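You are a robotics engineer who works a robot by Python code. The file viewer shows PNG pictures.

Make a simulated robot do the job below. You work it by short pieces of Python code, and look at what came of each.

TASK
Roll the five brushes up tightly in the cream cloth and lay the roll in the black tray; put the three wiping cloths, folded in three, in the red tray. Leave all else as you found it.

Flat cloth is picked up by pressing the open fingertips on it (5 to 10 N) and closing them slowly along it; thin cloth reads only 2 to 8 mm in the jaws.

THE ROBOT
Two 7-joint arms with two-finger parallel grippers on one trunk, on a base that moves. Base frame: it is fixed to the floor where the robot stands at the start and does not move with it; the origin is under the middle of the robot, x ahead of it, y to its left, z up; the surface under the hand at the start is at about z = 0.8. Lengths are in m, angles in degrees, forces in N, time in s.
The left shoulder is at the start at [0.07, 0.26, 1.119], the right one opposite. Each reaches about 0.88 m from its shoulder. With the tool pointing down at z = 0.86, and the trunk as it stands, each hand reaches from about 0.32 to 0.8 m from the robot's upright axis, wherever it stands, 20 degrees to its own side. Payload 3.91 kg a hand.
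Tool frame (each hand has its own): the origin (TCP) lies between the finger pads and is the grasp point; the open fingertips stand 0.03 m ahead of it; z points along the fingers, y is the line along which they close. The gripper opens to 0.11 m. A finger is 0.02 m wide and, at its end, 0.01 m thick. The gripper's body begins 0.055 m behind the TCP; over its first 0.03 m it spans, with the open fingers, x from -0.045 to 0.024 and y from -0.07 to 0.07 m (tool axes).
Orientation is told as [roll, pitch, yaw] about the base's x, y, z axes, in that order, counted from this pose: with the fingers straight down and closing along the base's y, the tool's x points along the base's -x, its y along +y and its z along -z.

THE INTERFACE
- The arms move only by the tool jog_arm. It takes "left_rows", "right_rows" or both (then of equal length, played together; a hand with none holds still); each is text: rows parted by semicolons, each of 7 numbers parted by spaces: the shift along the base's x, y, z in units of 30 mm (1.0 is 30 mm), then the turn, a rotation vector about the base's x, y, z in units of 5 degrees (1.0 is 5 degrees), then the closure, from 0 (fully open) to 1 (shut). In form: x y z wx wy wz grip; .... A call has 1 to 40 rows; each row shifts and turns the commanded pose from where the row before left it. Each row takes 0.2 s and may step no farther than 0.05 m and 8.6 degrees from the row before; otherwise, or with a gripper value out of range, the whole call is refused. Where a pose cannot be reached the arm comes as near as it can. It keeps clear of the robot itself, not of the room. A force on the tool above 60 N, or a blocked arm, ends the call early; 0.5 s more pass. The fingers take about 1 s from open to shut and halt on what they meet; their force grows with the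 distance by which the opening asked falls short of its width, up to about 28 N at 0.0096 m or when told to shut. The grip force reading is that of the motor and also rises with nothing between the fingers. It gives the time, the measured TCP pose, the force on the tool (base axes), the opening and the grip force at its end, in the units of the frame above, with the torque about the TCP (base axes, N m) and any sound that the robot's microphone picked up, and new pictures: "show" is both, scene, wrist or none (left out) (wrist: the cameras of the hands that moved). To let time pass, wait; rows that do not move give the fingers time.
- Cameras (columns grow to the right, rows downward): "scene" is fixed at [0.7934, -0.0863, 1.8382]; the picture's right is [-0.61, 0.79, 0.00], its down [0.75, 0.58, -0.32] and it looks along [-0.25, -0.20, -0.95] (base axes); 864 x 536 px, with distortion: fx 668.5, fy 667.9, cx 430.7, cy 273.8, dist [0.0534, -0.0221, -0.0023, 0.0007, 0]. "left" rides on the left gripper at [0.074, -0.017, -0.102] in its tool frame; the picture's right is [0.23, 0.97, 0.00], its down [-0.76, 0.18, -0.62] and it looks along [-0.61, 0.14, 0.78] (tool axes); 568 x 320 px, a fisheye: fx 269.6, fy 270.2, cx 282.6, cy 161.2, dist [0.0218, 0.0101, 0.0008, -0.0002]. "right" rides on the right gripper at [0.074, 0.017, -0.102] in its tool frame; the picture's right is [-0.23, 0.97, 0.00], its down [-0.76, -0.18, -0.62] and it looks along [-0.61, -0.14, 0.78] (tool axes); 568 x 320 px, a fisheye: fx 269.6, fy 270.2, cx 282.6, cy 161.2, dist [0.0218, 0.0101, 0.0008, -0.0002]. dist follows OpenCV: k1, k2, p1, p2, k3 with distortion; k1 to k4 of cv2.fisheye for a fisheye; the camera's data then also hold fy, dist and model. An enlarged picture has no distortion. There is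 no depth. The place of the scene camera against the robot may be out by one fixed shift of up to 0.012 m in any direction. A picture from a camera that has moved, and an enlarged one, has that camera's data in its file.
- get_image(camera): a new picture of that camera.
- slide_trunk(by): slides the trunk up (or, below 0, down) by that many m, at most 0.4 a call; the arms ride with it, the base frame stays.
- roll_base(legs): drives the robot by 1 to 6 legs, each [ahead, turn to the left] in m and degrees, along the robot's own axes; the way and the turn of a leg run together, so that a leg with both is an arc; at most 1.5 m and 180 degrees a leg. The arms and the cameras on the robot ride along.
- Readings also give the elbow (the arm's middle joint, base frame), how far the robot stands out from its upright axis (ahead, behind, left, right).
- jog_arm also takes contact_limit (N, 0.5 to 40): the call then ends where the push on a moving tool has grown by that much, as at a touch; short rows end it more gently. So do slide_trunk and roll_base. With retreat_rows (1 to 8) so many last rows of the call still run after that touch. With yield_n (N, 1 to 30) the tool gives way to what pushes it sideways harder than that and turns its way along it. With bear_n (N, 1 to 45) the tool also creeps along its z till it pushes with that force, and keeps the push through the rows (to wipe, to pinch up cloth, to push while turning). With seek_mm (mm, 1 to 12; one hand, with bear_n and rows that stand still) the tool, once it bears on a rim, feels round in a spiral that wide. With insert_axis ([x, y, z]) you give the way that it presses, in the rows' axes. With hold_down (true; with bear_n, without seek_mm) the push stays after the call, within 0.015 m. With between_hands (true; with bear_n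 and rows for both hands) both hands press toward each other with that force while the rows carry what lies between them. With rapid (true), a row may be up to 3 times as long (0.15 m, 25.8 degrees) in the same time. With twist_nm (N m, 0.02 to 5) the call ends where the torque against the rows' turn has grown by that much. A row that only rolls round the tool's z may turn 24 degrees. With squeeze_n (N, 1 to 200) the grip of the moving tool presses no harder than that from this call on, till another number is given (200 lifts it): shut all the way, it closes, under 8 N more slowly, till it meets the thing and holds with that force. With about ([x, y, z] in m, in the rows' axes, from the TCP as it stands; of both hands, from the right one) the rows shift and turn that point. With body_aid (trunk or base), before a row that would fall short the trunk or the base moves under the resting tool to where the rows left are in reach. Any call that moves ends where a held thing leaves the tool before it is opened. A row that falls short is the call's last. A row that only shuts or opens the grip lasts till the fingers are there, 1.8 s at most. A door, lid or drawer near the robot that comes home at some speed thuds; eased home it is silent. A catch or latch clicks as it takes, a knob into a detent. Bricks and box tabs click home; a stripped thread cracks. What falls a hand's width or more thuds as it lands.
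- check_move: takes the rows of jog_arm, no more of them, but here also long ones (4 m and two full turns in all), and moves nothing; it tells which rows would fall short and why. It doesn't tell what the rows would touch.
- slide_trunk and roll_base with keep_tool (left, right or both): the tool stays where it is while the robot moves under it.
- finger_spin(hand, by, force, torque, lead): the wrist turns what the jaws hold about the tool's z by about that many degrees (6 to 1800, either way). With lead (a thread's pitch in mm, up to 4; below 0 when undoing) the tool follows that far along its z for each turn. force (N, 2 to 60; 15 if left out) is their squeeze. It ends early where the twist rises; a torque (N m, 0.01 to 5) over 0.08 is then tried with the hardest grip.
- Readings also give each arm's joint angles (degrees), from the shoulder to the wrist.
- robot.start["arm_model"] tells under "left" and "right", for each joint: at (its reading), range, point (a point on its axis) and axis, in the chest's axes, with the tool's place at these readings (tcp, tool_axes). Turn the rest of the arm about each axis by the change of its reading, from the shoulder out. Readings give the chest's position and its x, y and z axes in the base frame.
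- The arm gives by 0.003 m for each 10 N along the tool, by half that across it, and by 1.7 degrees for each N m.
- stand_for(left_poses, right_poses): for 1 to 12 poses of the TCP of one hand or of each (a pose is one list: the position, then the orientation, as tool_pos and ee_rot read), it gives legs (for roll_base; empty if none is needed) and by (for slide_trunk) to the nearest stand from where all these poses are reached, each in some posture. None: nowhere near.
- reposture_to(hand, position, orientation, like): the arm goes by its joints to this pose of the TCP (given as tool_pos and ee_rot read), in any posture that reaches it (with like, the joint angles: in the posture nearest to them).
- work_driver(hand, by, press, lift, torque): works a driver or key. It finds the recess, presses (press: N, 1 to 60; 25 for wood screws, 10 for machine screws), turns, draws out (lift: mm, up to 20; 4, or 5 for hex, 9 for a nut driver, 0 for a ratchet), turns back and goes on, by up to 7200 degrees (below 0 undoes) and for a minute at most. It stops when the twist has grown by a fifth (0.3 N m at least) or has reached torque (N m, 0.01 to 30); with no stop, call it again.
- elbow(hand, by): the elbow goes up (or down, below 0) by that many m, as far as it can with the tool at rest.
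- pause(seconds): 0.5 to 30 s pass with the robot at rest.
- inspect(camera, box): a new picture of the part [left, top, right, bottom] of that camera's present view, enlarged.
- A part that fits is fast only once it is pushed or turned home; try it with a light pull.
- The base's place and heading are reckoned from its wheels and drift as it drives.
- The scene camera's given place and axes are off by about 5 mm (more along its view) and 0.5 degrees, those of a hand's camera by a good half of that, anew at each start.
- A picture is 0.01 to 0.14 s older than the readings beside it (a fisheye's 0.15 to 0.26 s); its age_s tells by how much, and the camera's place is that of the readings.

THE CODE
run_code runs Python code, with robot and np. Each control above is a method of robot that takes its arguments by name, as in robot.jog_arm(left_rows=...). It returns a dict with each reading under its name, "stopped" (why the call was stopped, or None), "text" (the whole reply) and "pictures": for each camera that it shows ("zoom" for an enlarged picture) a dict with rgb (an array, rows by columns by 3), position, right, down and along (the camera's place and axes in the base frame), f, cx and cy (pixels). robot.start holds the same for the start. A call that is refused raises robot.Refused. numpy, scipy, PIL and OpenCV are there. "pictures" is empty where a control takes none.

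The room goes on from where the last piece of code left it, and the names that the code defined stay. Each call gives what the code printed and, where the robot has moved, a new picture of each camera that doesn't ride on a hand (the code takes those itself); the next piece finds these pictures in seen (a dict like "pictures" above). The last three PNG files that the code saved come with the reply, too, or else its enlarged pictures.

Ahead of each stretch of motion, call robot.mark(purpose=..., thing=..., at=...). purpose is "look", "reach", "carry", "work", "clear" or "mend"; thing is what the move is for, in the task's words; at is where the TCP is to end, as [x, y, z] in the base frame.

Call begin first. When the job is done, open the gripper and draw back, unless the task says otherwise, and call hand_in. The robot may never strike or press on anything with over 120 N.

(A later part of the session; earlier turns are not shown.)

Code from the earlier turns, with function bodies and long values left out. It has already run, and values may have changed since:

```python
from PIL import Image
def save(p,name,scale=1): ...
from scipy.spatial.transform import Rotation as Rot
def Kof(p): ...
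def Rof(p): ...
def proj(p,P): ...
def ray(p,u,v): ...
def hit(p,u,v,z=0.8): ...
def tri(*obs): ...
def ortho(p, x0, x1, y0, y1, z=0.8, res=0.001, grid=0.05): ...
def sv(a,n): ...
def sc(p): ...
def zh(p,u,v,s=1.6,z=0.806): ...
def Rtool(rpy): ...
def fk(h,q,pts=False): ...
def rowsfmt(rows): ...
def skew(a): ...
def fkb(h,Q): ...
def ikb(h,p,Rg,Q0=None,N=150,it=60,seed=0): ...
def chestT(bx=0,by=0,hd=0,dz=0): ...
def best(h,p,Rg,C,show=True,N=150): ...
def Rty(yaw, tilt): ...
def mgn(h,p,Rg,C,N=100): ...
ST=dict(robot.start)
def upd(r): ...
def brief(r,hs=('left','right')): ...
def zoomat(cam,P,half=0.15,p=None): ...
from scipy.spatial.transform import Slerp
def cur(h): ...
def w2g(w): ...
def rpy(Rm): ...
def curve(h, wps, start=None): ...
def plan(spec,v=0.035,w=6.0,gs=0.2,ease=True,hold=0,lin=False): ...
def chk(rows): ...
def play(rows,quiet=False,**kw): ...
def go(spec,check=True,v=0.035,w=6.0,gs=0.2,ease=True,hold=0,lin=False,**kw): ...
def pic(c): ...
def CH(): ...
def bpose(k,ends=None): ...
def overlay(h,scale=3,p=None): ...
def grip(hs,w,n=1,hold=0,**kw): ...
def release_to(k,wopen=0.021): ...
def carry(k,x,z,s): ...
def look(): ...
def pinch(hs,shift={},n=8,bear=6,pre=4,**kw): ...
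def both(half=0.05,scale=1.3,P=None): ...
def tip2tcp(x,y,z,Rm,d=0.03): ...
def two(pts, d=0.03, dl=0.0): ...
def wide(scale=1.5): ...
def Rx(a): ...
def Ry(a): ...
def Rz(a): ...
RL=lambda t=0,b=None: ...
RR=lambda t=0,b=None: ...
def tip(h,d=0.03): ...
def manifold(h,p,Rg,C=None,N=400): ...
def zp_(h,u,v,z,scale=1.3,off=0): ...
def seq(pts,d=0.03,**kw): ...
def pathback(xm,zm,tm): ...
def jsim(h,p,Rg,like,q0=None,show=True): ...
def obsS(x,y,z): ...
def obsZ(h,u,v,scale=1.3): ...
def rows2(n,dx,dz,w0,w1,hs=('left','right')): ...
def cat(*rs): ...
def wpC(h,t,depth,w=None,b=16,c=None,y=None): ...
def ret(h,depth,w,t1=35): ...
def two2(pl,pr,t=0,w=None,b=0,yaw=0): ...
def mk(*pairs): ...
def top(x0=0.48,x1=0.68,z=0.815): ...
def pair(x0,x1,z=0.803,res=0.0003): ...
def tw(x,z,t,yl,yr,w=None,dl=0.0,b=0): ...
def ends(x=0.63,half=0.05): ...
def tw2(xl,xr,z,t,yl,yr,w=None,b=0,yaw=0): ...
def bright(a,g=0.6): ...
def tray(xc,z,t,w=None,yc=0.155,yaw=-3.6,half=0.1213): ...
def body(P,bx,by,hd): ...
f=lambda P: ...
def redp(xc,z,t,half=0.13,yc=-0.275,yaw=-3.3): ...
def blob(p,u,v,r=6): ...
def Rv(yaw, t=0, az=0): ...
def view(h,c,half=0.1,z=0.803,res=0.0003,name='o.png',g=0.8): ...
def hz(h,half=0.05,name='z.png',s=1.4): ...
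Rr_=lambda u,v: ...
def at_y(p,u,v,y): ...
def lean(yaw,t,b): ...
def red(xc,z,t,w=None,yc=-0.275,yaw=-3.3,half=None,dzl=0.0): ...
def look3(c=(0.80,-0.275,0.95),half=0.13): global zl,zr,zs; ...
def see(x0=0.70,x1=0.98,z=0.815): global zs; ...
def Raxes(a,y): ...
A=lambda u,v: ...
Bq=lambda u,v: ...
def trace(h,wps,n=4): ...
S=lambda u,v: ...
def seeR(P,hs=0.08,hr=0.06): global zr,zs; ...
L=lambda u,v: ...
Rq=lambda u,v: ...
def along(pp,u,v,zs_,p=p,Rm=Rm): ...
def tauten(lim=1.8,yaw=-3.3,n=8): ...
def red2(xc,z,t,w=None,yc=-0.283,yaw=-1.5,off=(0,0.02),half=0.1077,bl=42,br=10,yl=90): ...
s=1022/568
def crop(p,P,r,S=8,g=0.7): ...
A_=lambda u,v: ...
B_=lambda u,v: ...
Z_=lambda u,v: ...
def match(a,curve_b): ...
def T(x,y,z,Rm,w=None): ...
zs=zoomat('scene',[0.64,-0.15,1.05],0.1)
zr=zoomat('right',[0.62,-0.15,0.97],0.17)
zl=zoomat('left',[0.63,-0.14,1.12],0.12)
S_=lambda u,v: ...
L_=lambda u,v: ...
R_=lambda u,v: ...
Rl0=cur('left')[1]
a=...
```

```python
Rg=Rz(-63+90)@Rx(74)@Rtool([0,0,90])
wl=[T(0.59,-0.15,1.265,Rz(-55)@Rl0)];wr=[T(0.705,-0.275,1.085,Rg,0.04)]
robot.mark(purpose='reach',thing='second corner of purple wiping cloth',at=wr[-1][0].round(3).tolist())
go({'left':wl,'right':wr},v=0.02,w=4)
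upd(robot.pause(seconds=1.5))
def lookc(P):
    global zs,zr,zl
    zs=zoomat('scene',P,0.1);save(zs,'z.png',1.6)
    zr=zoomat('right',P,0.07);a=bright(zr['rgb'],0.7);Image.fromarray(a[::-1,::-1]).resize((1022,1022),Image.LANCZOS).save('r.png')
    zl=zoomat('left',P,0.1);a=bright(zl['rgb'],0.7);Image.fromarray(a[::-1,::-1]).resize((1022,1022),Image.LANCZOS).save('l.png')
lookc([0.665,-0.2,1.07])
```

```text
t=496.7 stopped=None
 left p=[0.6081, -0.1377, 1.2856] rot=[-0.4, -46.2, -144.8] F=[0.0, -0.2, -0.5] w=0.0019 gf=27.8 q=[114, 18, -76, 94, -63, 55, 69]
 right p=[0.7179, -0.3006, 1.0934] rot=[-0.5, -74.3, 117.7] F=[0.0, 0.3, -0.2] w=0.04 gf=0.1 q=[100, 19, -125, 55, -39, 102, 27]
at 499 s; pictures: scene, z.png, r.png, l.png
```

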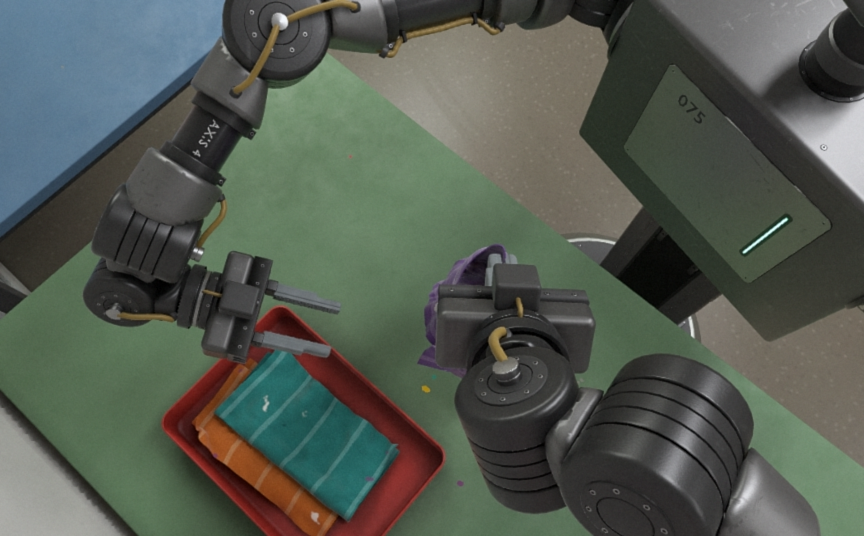

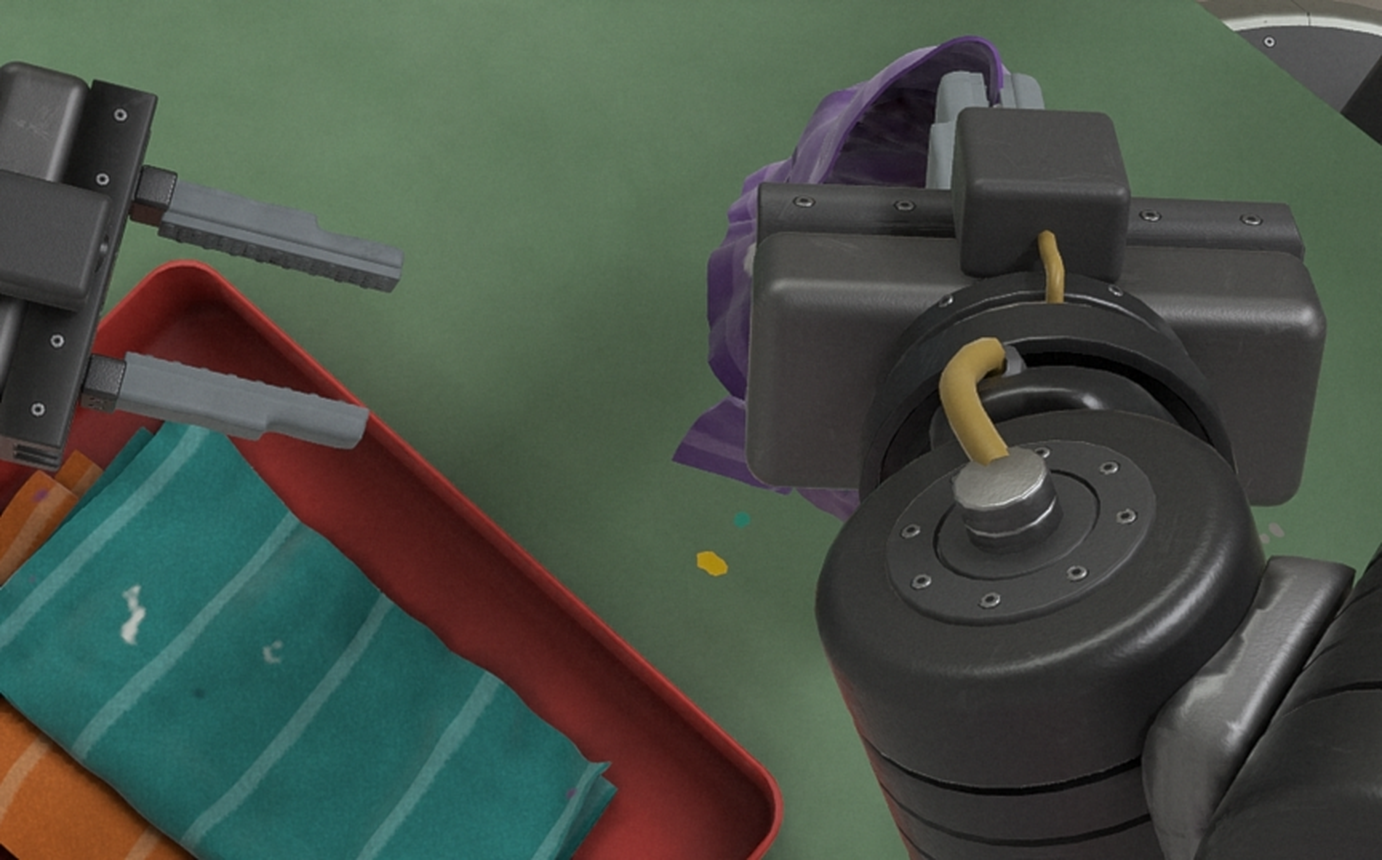

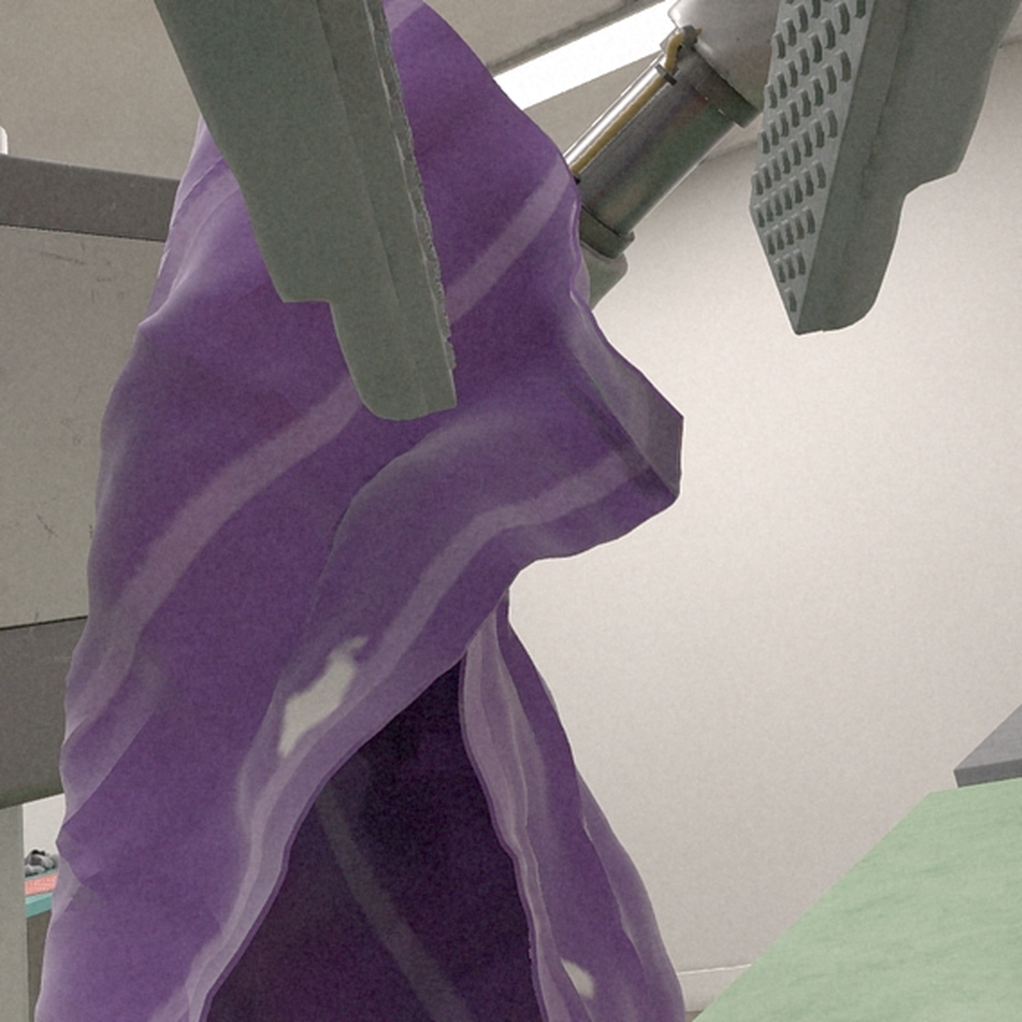

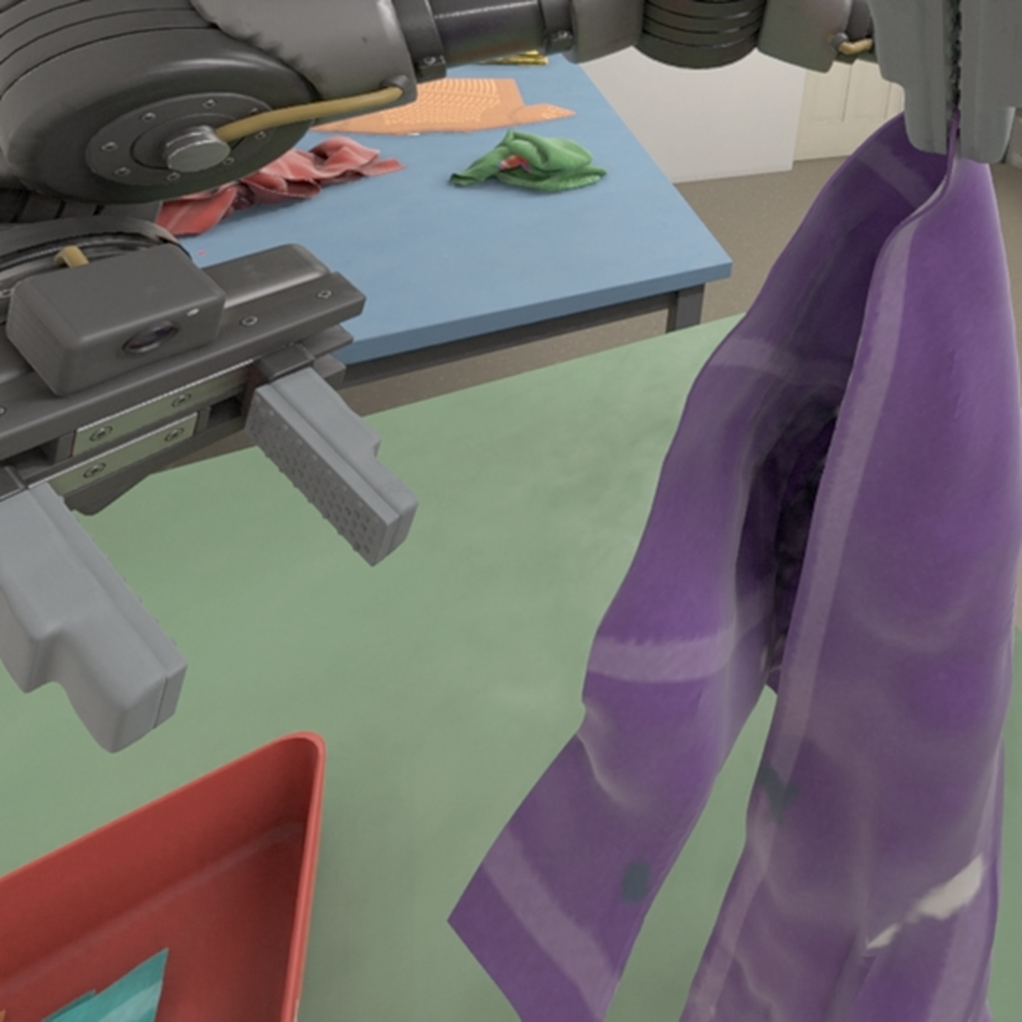

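```python
def tf(P): 
    p,Rm=cur('right');return (Rm.T@(P-tip('right'))).round(4)
c1=tri(R_(683,417),L_(448,920));c2=tri(R_(683,417),S_(672,460));c3=tri(L_(448,920),S_(672,460))
for c in (c1,c2,c3): print(c,tf(c[0]))
def matchRL(l,curve):
    cb=np.array(curve,float);Tt=np.linspace(0,len(cb)-1,200);pts=np.c_[np.interp(Tt,range(len(cb)),cb[:,0]),np.interp(Tt,range(len(cb)),cb[:,1])]
    r=[tri(L_(*l),R_(*p)) for p in pts];i=np.argmin([x[1][0] for x in r]);return r[i],pts[i].round()
for l in [(505,822),(580,735)]:
    m=matchRL(l,[(683,417),(645,375),(605,340),(588,305)]);print('short',m,tf(m[0][0]))
for l in [(515,1015)]:
    m=matchRL(l,[(683,417),(680,490),(670,505)]);print('long',m,tf(m[0][0]))
```

```text
(array([ 0.6790405 , -0.17814479,  1.08734503]), [0.0005, 0.0005]) [-0.0284 -0.0216  0.094 ]
(array([ 0.6786106 , -0.18228894,  1.08703617]), [0.0022, 0.0022]) [-0.0272 -0.0194  0.0907]
(array([ 0.67633029, -0.18430337,  1.07748756]), [0.0012, 0.0012]) [-0.0178 -0.0164  0.0926]
short ((array([ 0.66990597, -0.1782857 ,  1.10273754]), [0.0, 0.0]), array([623., 356.])) [-0.0443 -0.0135  0.0937]
short ((array([ 0.65997144, -0.17227881,  1.11862538]), [0.0024, 0.0024]), array([588., 306.])) [-0.0623 -0.0074  0.0989]
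long ((array([ 0.6685401 , -0.16227533,  1.07401037]), [0.0, 0.0]), array([676., 497.])) [-0.0207 -0.0195  0.1158]
at 499 s; pictures: none, as the robot has not moved
```

```python
p,Rm=cur('right');t=tip('right')
Rn=Rm@Rz(-20)
goal=t+Rm@np.array([-0.033,-0.0175,0.115])
wr=[T(*(goal-Rn[:,2]*0.05),Rn,0.036),T(*goal,Rn,0.032)]
trace('right',wr)
robot.mark(purpose='reach',thing='second corner of purple wiping cloth',at=wr[-1][0].round(3).tolist())
go({'right':wr},v=0.016,w=5)
lookc(goal)
```

```text
[ 0.7  -0.23  1.11] [  98.   22. -108.   70.  -40.   85.   19.]
   [ 0.68 -0.19  1.09] [ 93.  24. -99.  79. -42.  74.  22.]
t=501.0 stopped=None
 right p=[0.6785, -0.1867, 1.0949] rot=[-49.7, -64.5, 169.5] F=[0.0, 0.4, 0.0] w=0.0329 gf=0.1 q=[93, 24, -99, 79, -41, 74, 23]
at 502 s; pictures: scene, z.png, r.png, l.png
```

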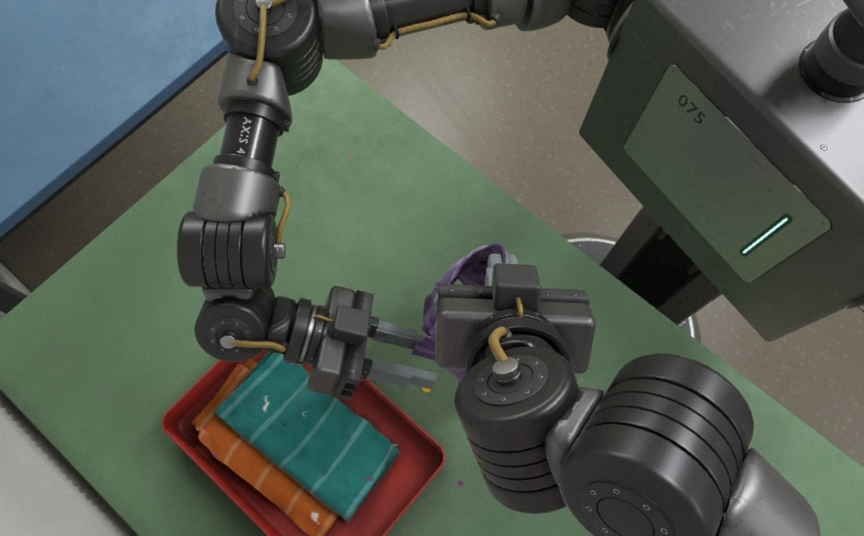

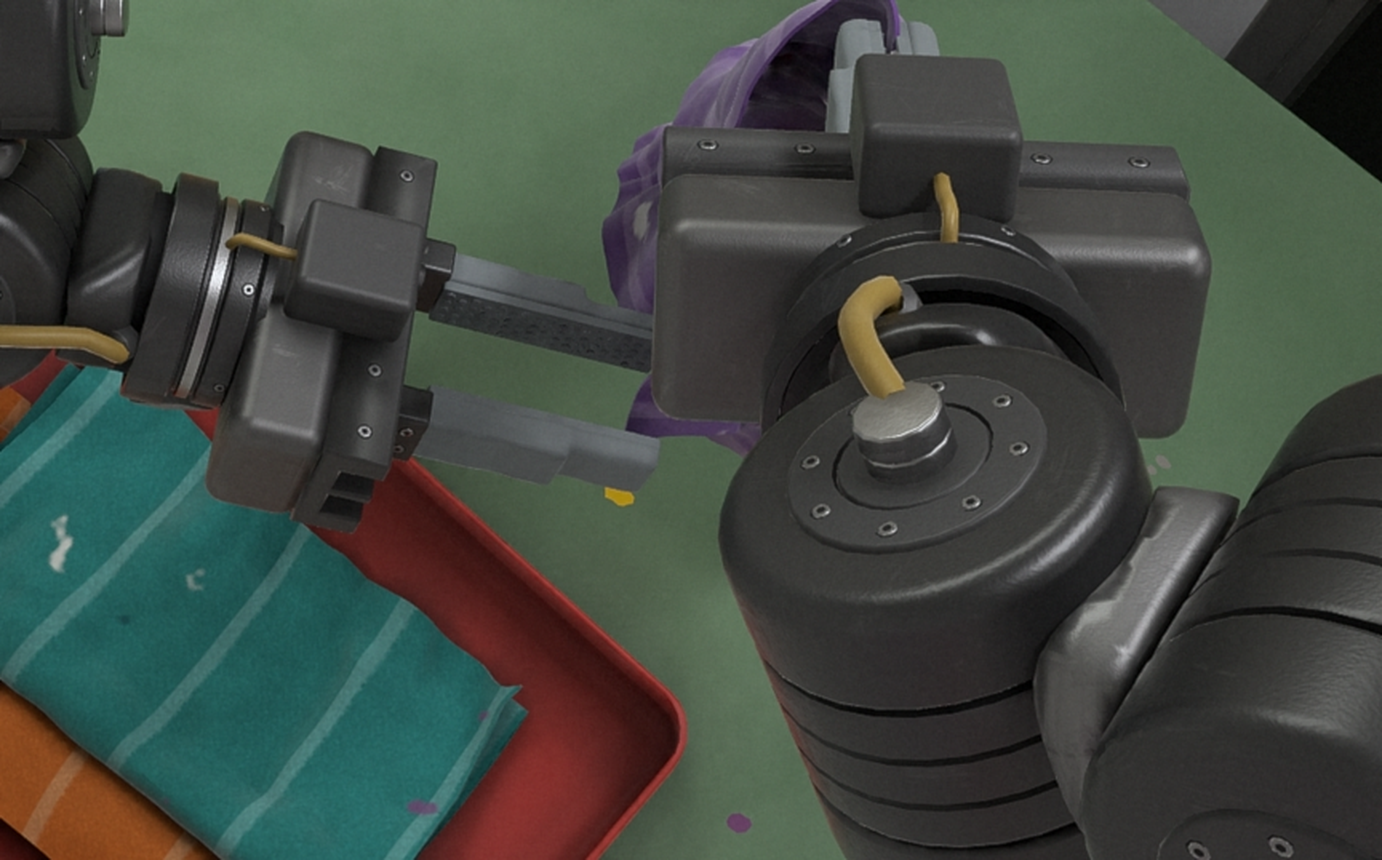

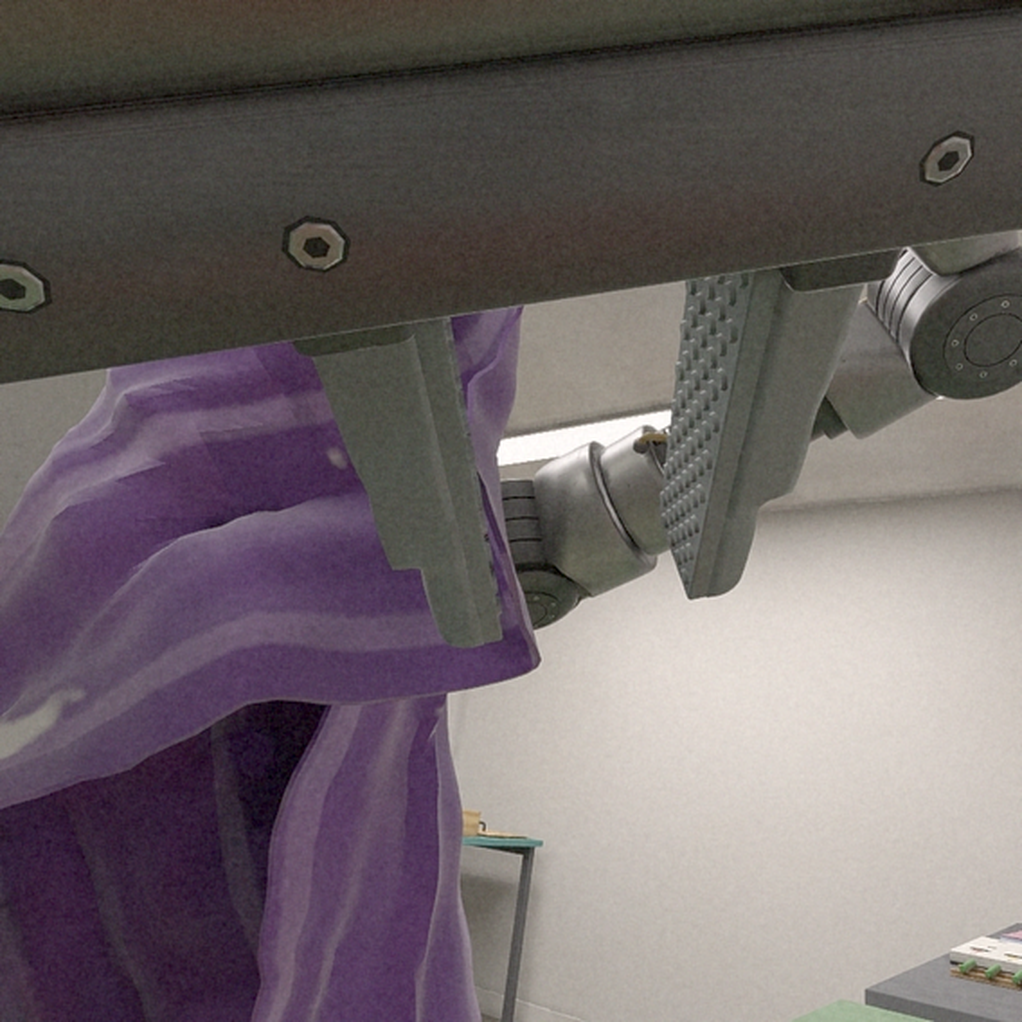

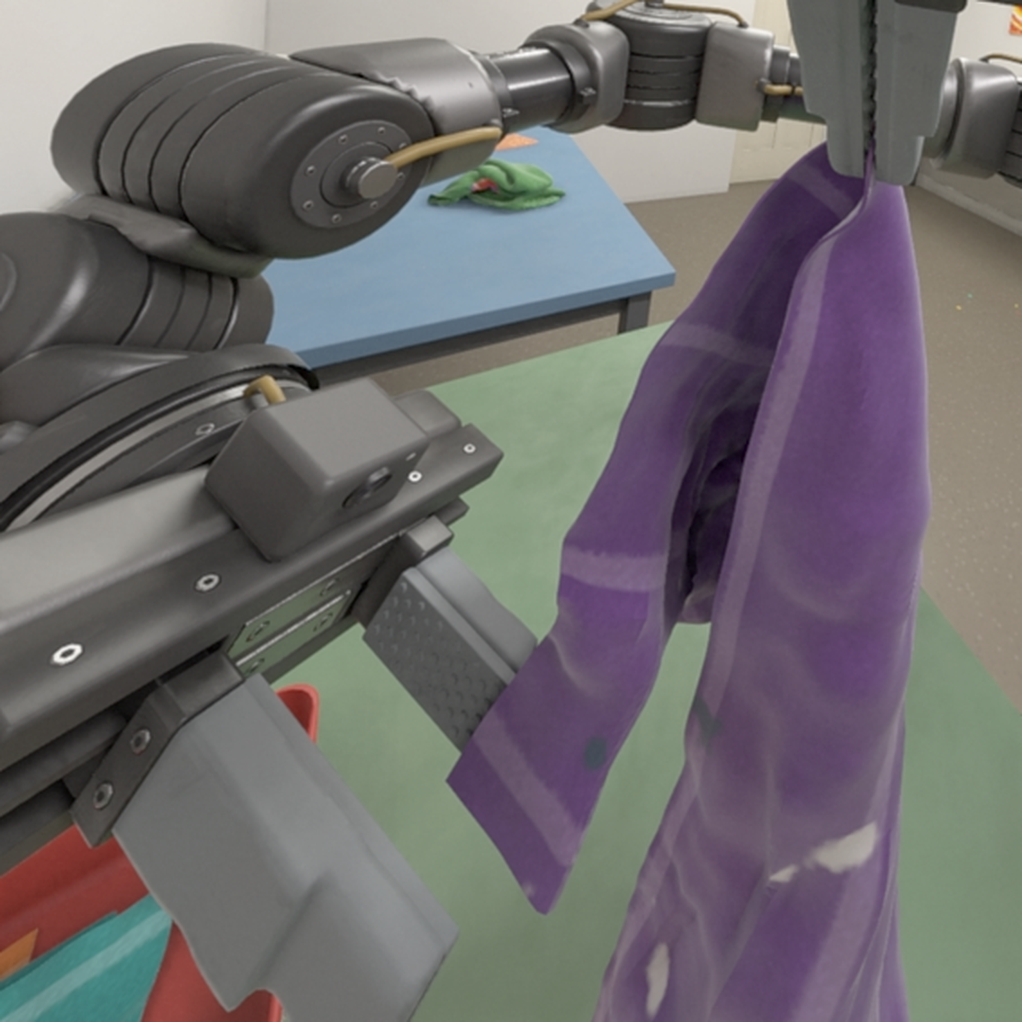

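```python
m=matchRL((447,780),[(470,440),(490,490),(505,535),(538,655)]);print(m,tf(m[0][0]))
m=matchRL((544,912),[(505,535),(538,655),(535,668)]);print(m,tf(m[0][0]))
m=matchRL((500,692),[(465,400),(490,490),(505,535)]);print(m,tf(m[0][0]))
zr2=zoomat('right',tip('right'),0.03);a=bright(zr2['rgb'],0.6);Image.fromarray(a[::-1,::-1]).resize((1022,1022),Image.LANCZOS).save('r.png')
```

```text
((array([ 0.67261755, -0.19361718,  1.07992951]), [0.0, 0.0]), array([516., 574.])) [ 0.0116  0.0131 -0.0292]
((array([ 0.65637492, -0.15831554,  1.07137763]), [0.0009, 0.0009]), array([535., 667.])) [0.0096 0.0108 0.0105]
((array([ 0.66222887, -0.19282036,  1.0989194 ]), [0.0, 0.0]), array([483., 466.])) [-0.01    0.0147 -0.0293]
at 503 s; pictures: r.png
```

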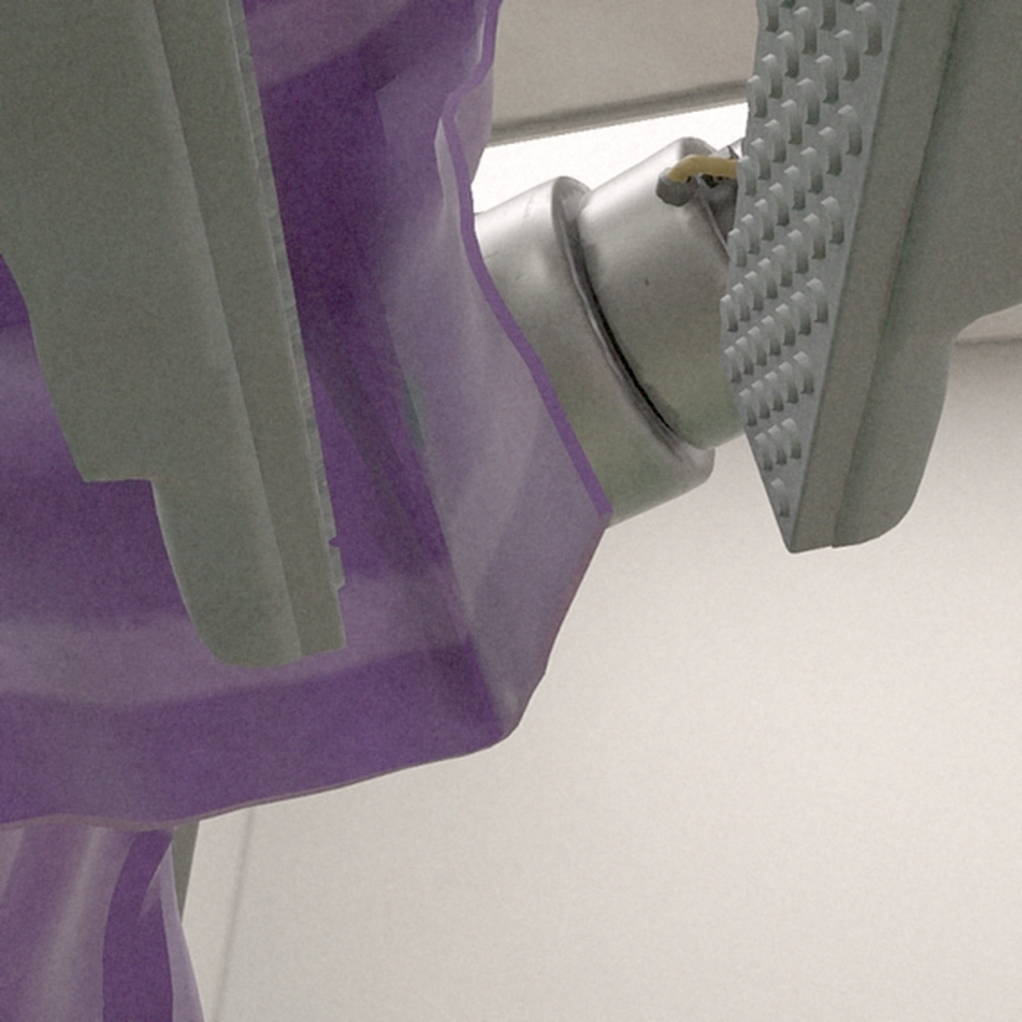

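```python
grip('right',0.0,n=1,hold=1)
lookc(tip('right'))
```

```text
t=504.4 stopped=None
 right p=[0.679, -0.1868, 1.0946] rot=[-49.7, -64.5, 169.5] F=[0.0, 0.5, 0.0] w=0.0019 gf=28.3 q=[93, 24, -99, 79, -41, 74, 23]
at 505 s; pictures: scene, z.png, r.png, l.png
```

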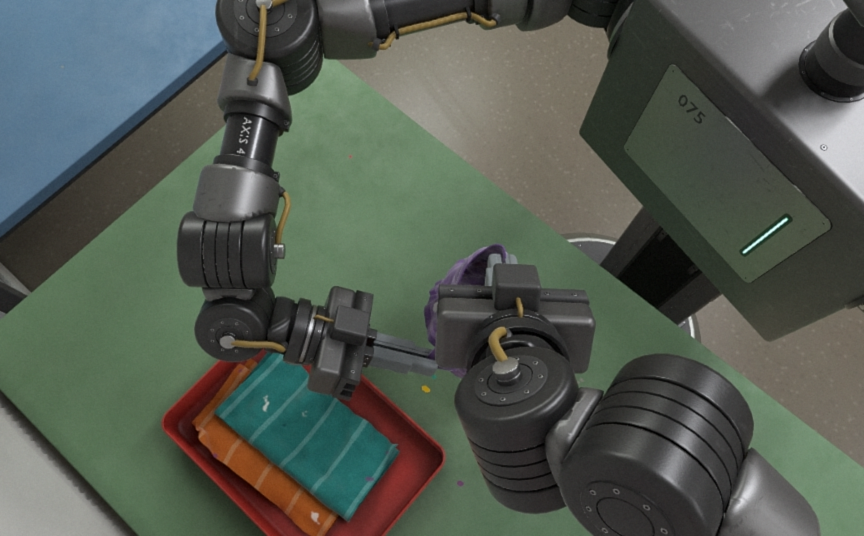

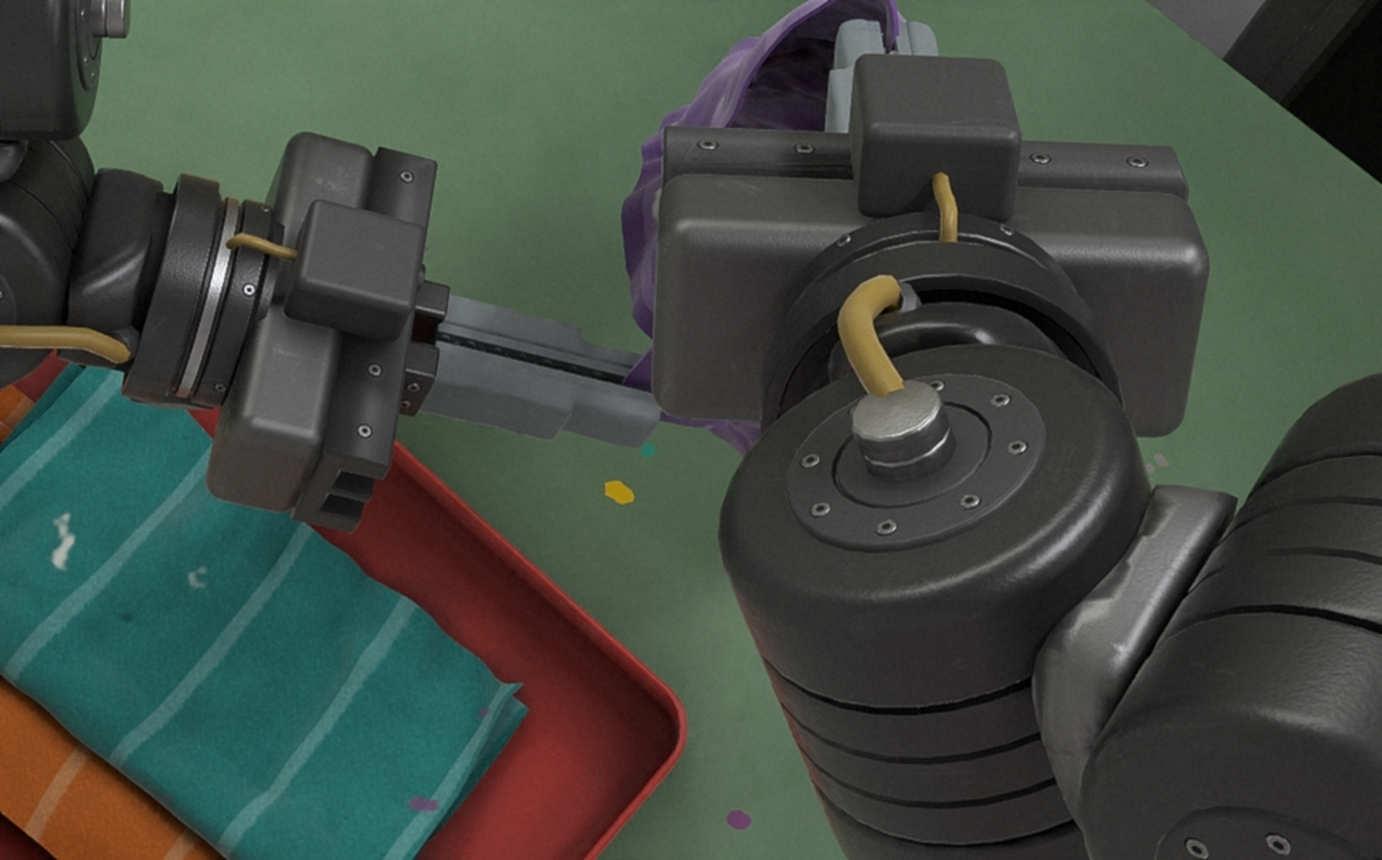

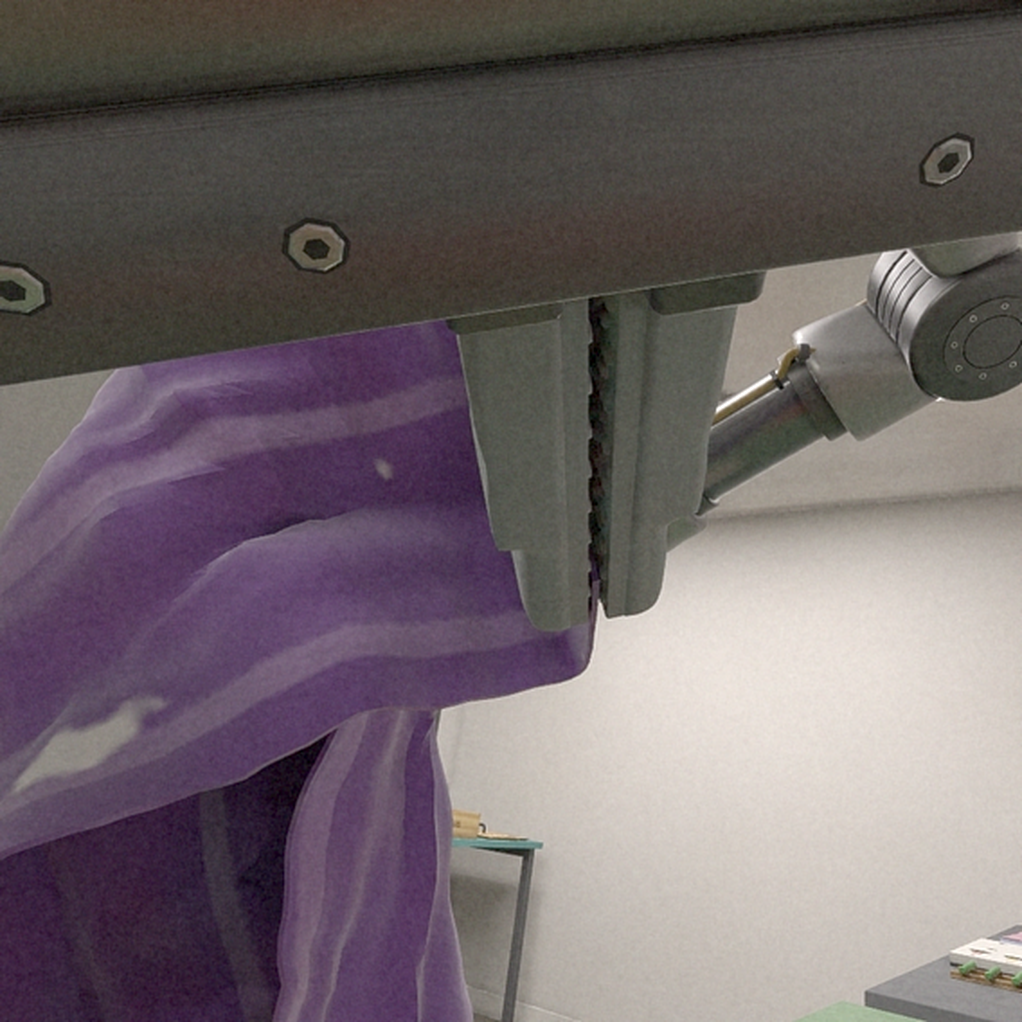

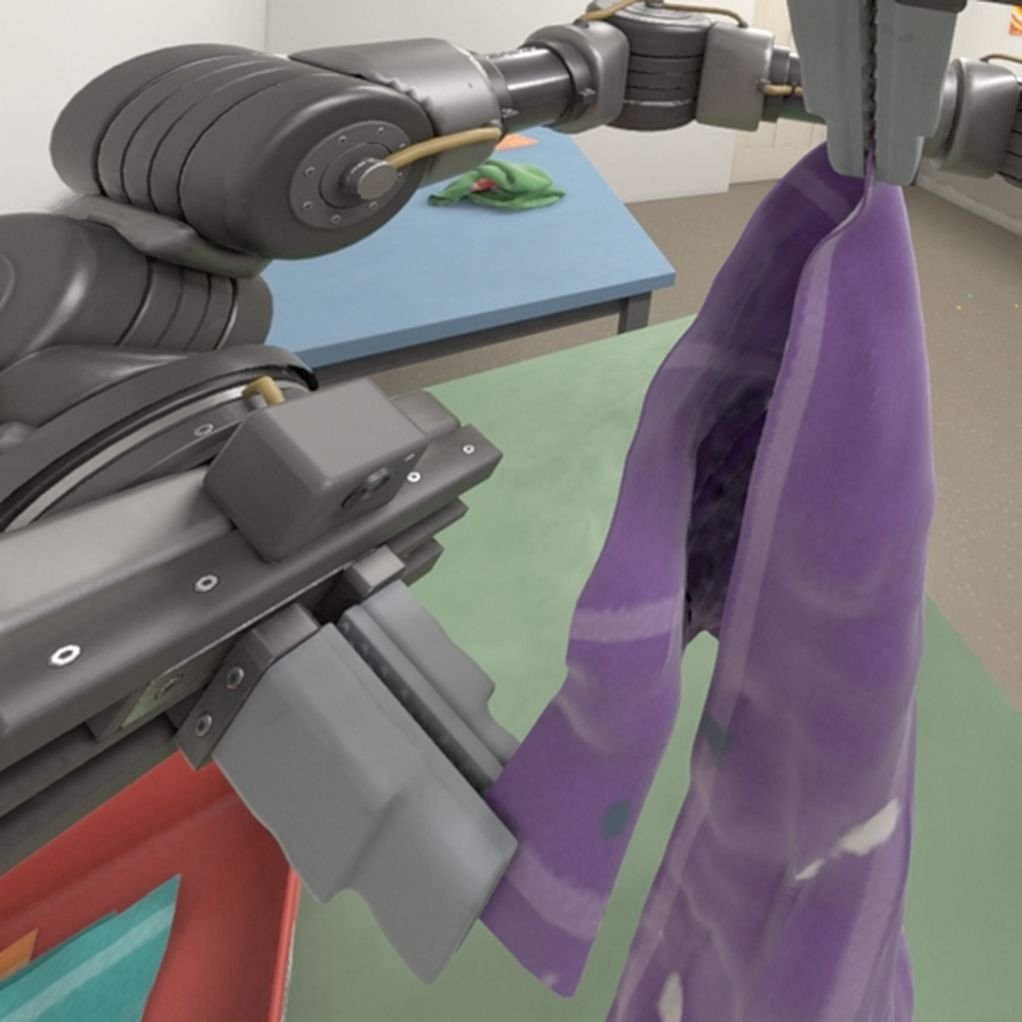

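```python
print(tip('left'),tip('right'))
def P2(xc,z,t,w=None,half=0.103,yc=-0.283,yaw=-1.5,bl=40,br=12,off=(0,0)): return red2(xc,z,t,w,yc=yc,yaw=yaw,off=off,half=half,bl=bl,br=br,yl=-90)
Rl1,Rr1=cur('left')[1],cur('right')[1]
for t,br in ((-10,20),(-20,20),(-30,15)):
    e=P2(0.67,1.235,t,br=br)
    sl=lambda a,b,s:Slerp([0,1],Rot.from_matrix([a,b]))(s).as_matrix()
    wl=[T(0.625,-0.15,1.255,sl(Rl1,e[0][1],0.55)),e[0]];wr=[T(0.68,-0.295,1.135,sl(Rr1,e[1][1],0.5)),e[1]]
    trace('left',wl);trace('right',wr);print(chk(plan({'left':wl,'right':wr})))
for xc,z,t in ((0.80,1.235,-25),(0.89,1.19,-30),(0.88,1.17,-30),(0.78,1.05,-15),(0.9,0.94,-15),(0.79,0.86,-7)):
    e=P2(xc,z,t,br=15);C=CH();print(xc,z,[ikb(h,C[1].T@(x[0]-C[0]),C[1].T@x[1],Q0=[ST[h+'_joint angles']])[0].round() for h,x in zip(('left','right'),e)])
```

```text
[ 0.58991622 -0.15045285  1.26503599] [ 0.66594933 -0.1611115   1.08624649]
   [ 0.63 -0.13  1.28] [114.  24. -70. 109. -64.  29.  97.]
   [ 0.67 -0.16  1.26] [117.  20. -75. 111. -68.   8. 116.]
   [ 0.68 -0.32  1.16] [ 113.   37. -105.   87.  -56.   59.   31.]
   [ 0.66 -0.4   1.26] [ 136.   36. -112.   88.  -75.   47.   40.]
every row is in reach
   [ 0.63 -0.13  1.28] [115.  25. -71. 112. -63.  24.  96.]
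   [ 0.67 -0.16  1.26] [119.  18. -77. 117. -69.  -0. 117.]
   [ 0.68 -0.32  1.15] [ 110.   41. -101.   91.  -54.   53.   32.]
   [ 0.66 -0.4   1.26] [ 133.   44. -103.   98.  -72.   36.   46.]
every row is in reach
   [ 0.63 -0.13  1.28] [117.  25. -71. 115. -63.  20.  96.]
   [ 0.66 -0.16  1.25] [122.  16. -79. 122. -71.  -9. 118.]
   [ 0.68 -0.32  1.16] [110.  44. -98.  96. -52.  46.  34.]
   [ 0.65 -0.39  1.26] [132.  49. -97. 109. -71.  23.  51.]
every row is in reach
0.8 1.235 [array([[116.,  22., -84.,  97., -63.,   1.,  90.]]), array([[ 128.,   27., -110.,   72.,  -67.,   33.,   35.]])]
0.89 1.19 [array([[110.,  22., -90.,  85., -54.,  -1.,  73.]]), array([[ 120.,   18., -116.,   55.,  -55.,   34.,   31.]])]
0.88 1.17 [array([[108.,  23., -90.,  89., -54.,  -5.,  75.]]), array([[ 119.,   22., -114.,   62.,  -55.,   29.,   33.]])]
0.78 1.05 [array([[ 95.,  24., -86., 104., -55., -11.,  88.]]), array([[ 113.,   31., -113.,   82.,  -59.,   24.,   40.]])]
0.9 0.94 [array([[ 85.,  20., -93.,  74., -42.,   0.,  63.]]), array([[  96.,    6., -130.,   33.,  -46.,   44.,   30.]])]
0.79 0.86 [array([[ 74.,  23., -91.,  89., -41., -11.,  69.]]), array([[  95.,   22., -123.,   66.,  -48.,   25.,   35.]])]
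at 505 s; pictures: scene
```

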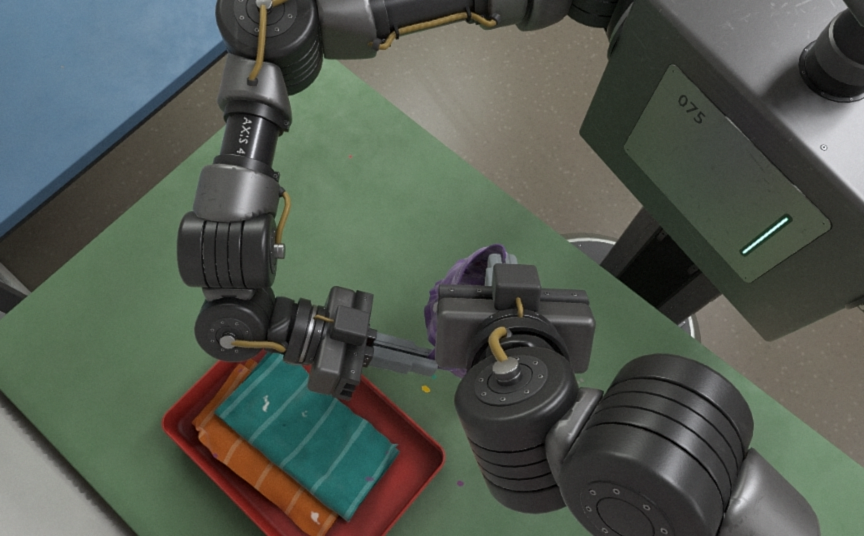

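```python
e=P2(0.69,1.24,-12,br=15,half=0.105)
wl=[T(0.625,-0.15,1.258,sl(Rl1,e[0][1],0.55)),e[0]];wr=[T(0.68,-0.295,1.14,sl(Rr1,e[1][1],0.5)),e[1]]
robot.mark(purpose='work',thing='purple wiping cloth (spread its short edge)',at=e[0][0].round(3).tolist())
go({'left':wl,'right':wr},v=0.025,w=5)
wide(1.5)
zs=zoomat('scene',[0.69,-0.28,1.1],0.17);save(zs,'z.png',1.4)
```

```text
t=508.9 stopped=None
 left p=[0.688, -0.1594, 1.2627] rot=[15.3, -38.9, -101.4] F=[-0.8, -0.4, -0.3] w=0.0019 gf=27.8 q=[117, 20, -76, 109, -68, 8, 112]
 right p=[0.6803, -0.3959, 1.2684] rot=[-12.4, -14.8, 91.7] F=[-0.2, 0.0, -0.1] w=0.0019 gf=27.8 q=[139, 32, -118, 86, -72, 46, 41]
at 509 s; pictures: scene, wide.png, z.png
```

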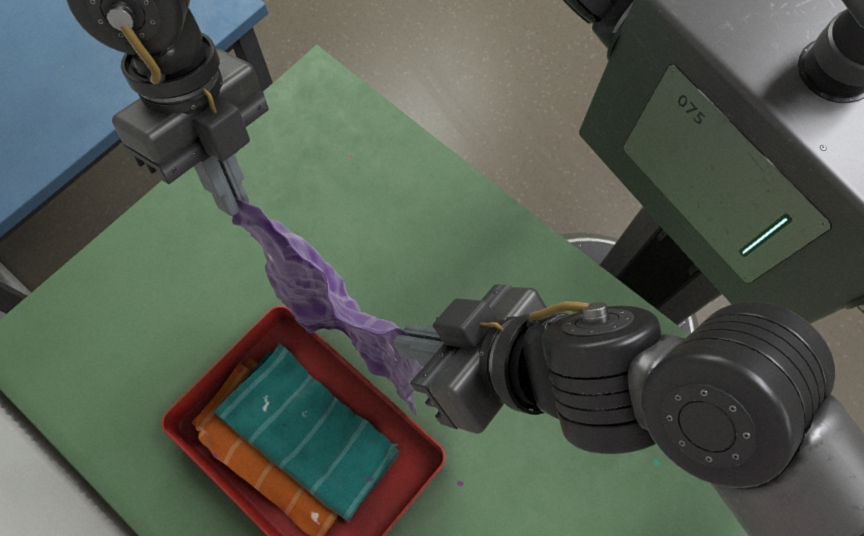

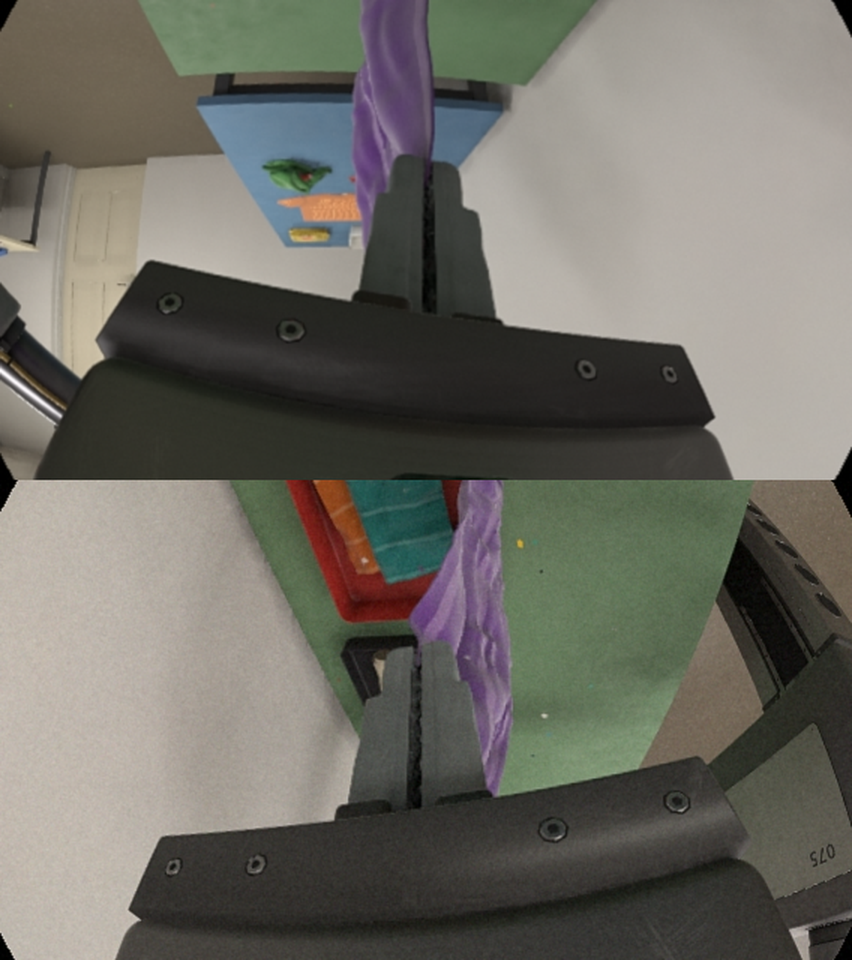

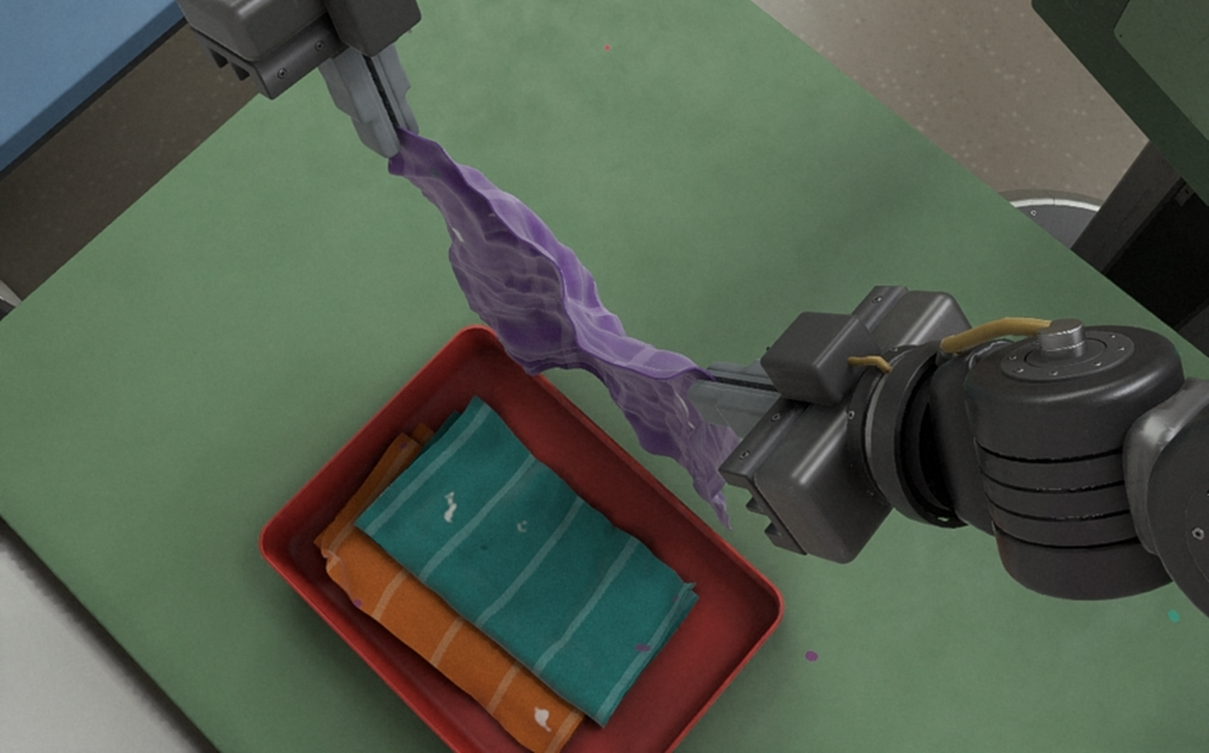

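```python
tauten(lim=1.5,yaw=-1.5,n=5)
zs=zoomat('scene',[0.69,-0.28,1.1],0.17);save(zs,'z.png',1.4)
zr=zoomat('right',[0.69,-0.28,1.0],0.2);a=bright(zr['rgb'],0.7);Image.fromarray(a[::-1,::-1]).resize((1022,1022),Image.LANCZOS).save('r.png')
hz('right',0.04,'h.png')
```

```text
t=512.9 stopped=stopped in row 5 (left hand): the force on the tool changed by as much as was asked; the commanded pose now lies on the row's line, as far along as the tool got
 left p=[0.6886, -0.147, 1.2625] rot=[15.3, -39.0, -101.3] F=[-0.4, -1.9, 0.1] w=0.0019 gf=28.3 q=[117, 22, -76, 111, -68, 8, 112]
 right p=[0.6811, -0.4077, 1.2676] rot=[-12.3, -14.9, 91.8] F=[0.2, 1.6, -0.3] w=0.0019 gf=27.8 q=[139, 32, -119, 85, -72, 46, 39]
[ 0.69279446 -0.1664086   1.24001194] [ 0.68725102 -0.39996606  1.2392742 ] 0.23362440322272895
at 514 s; pictures: scene, z.png, r.png, h.png
```

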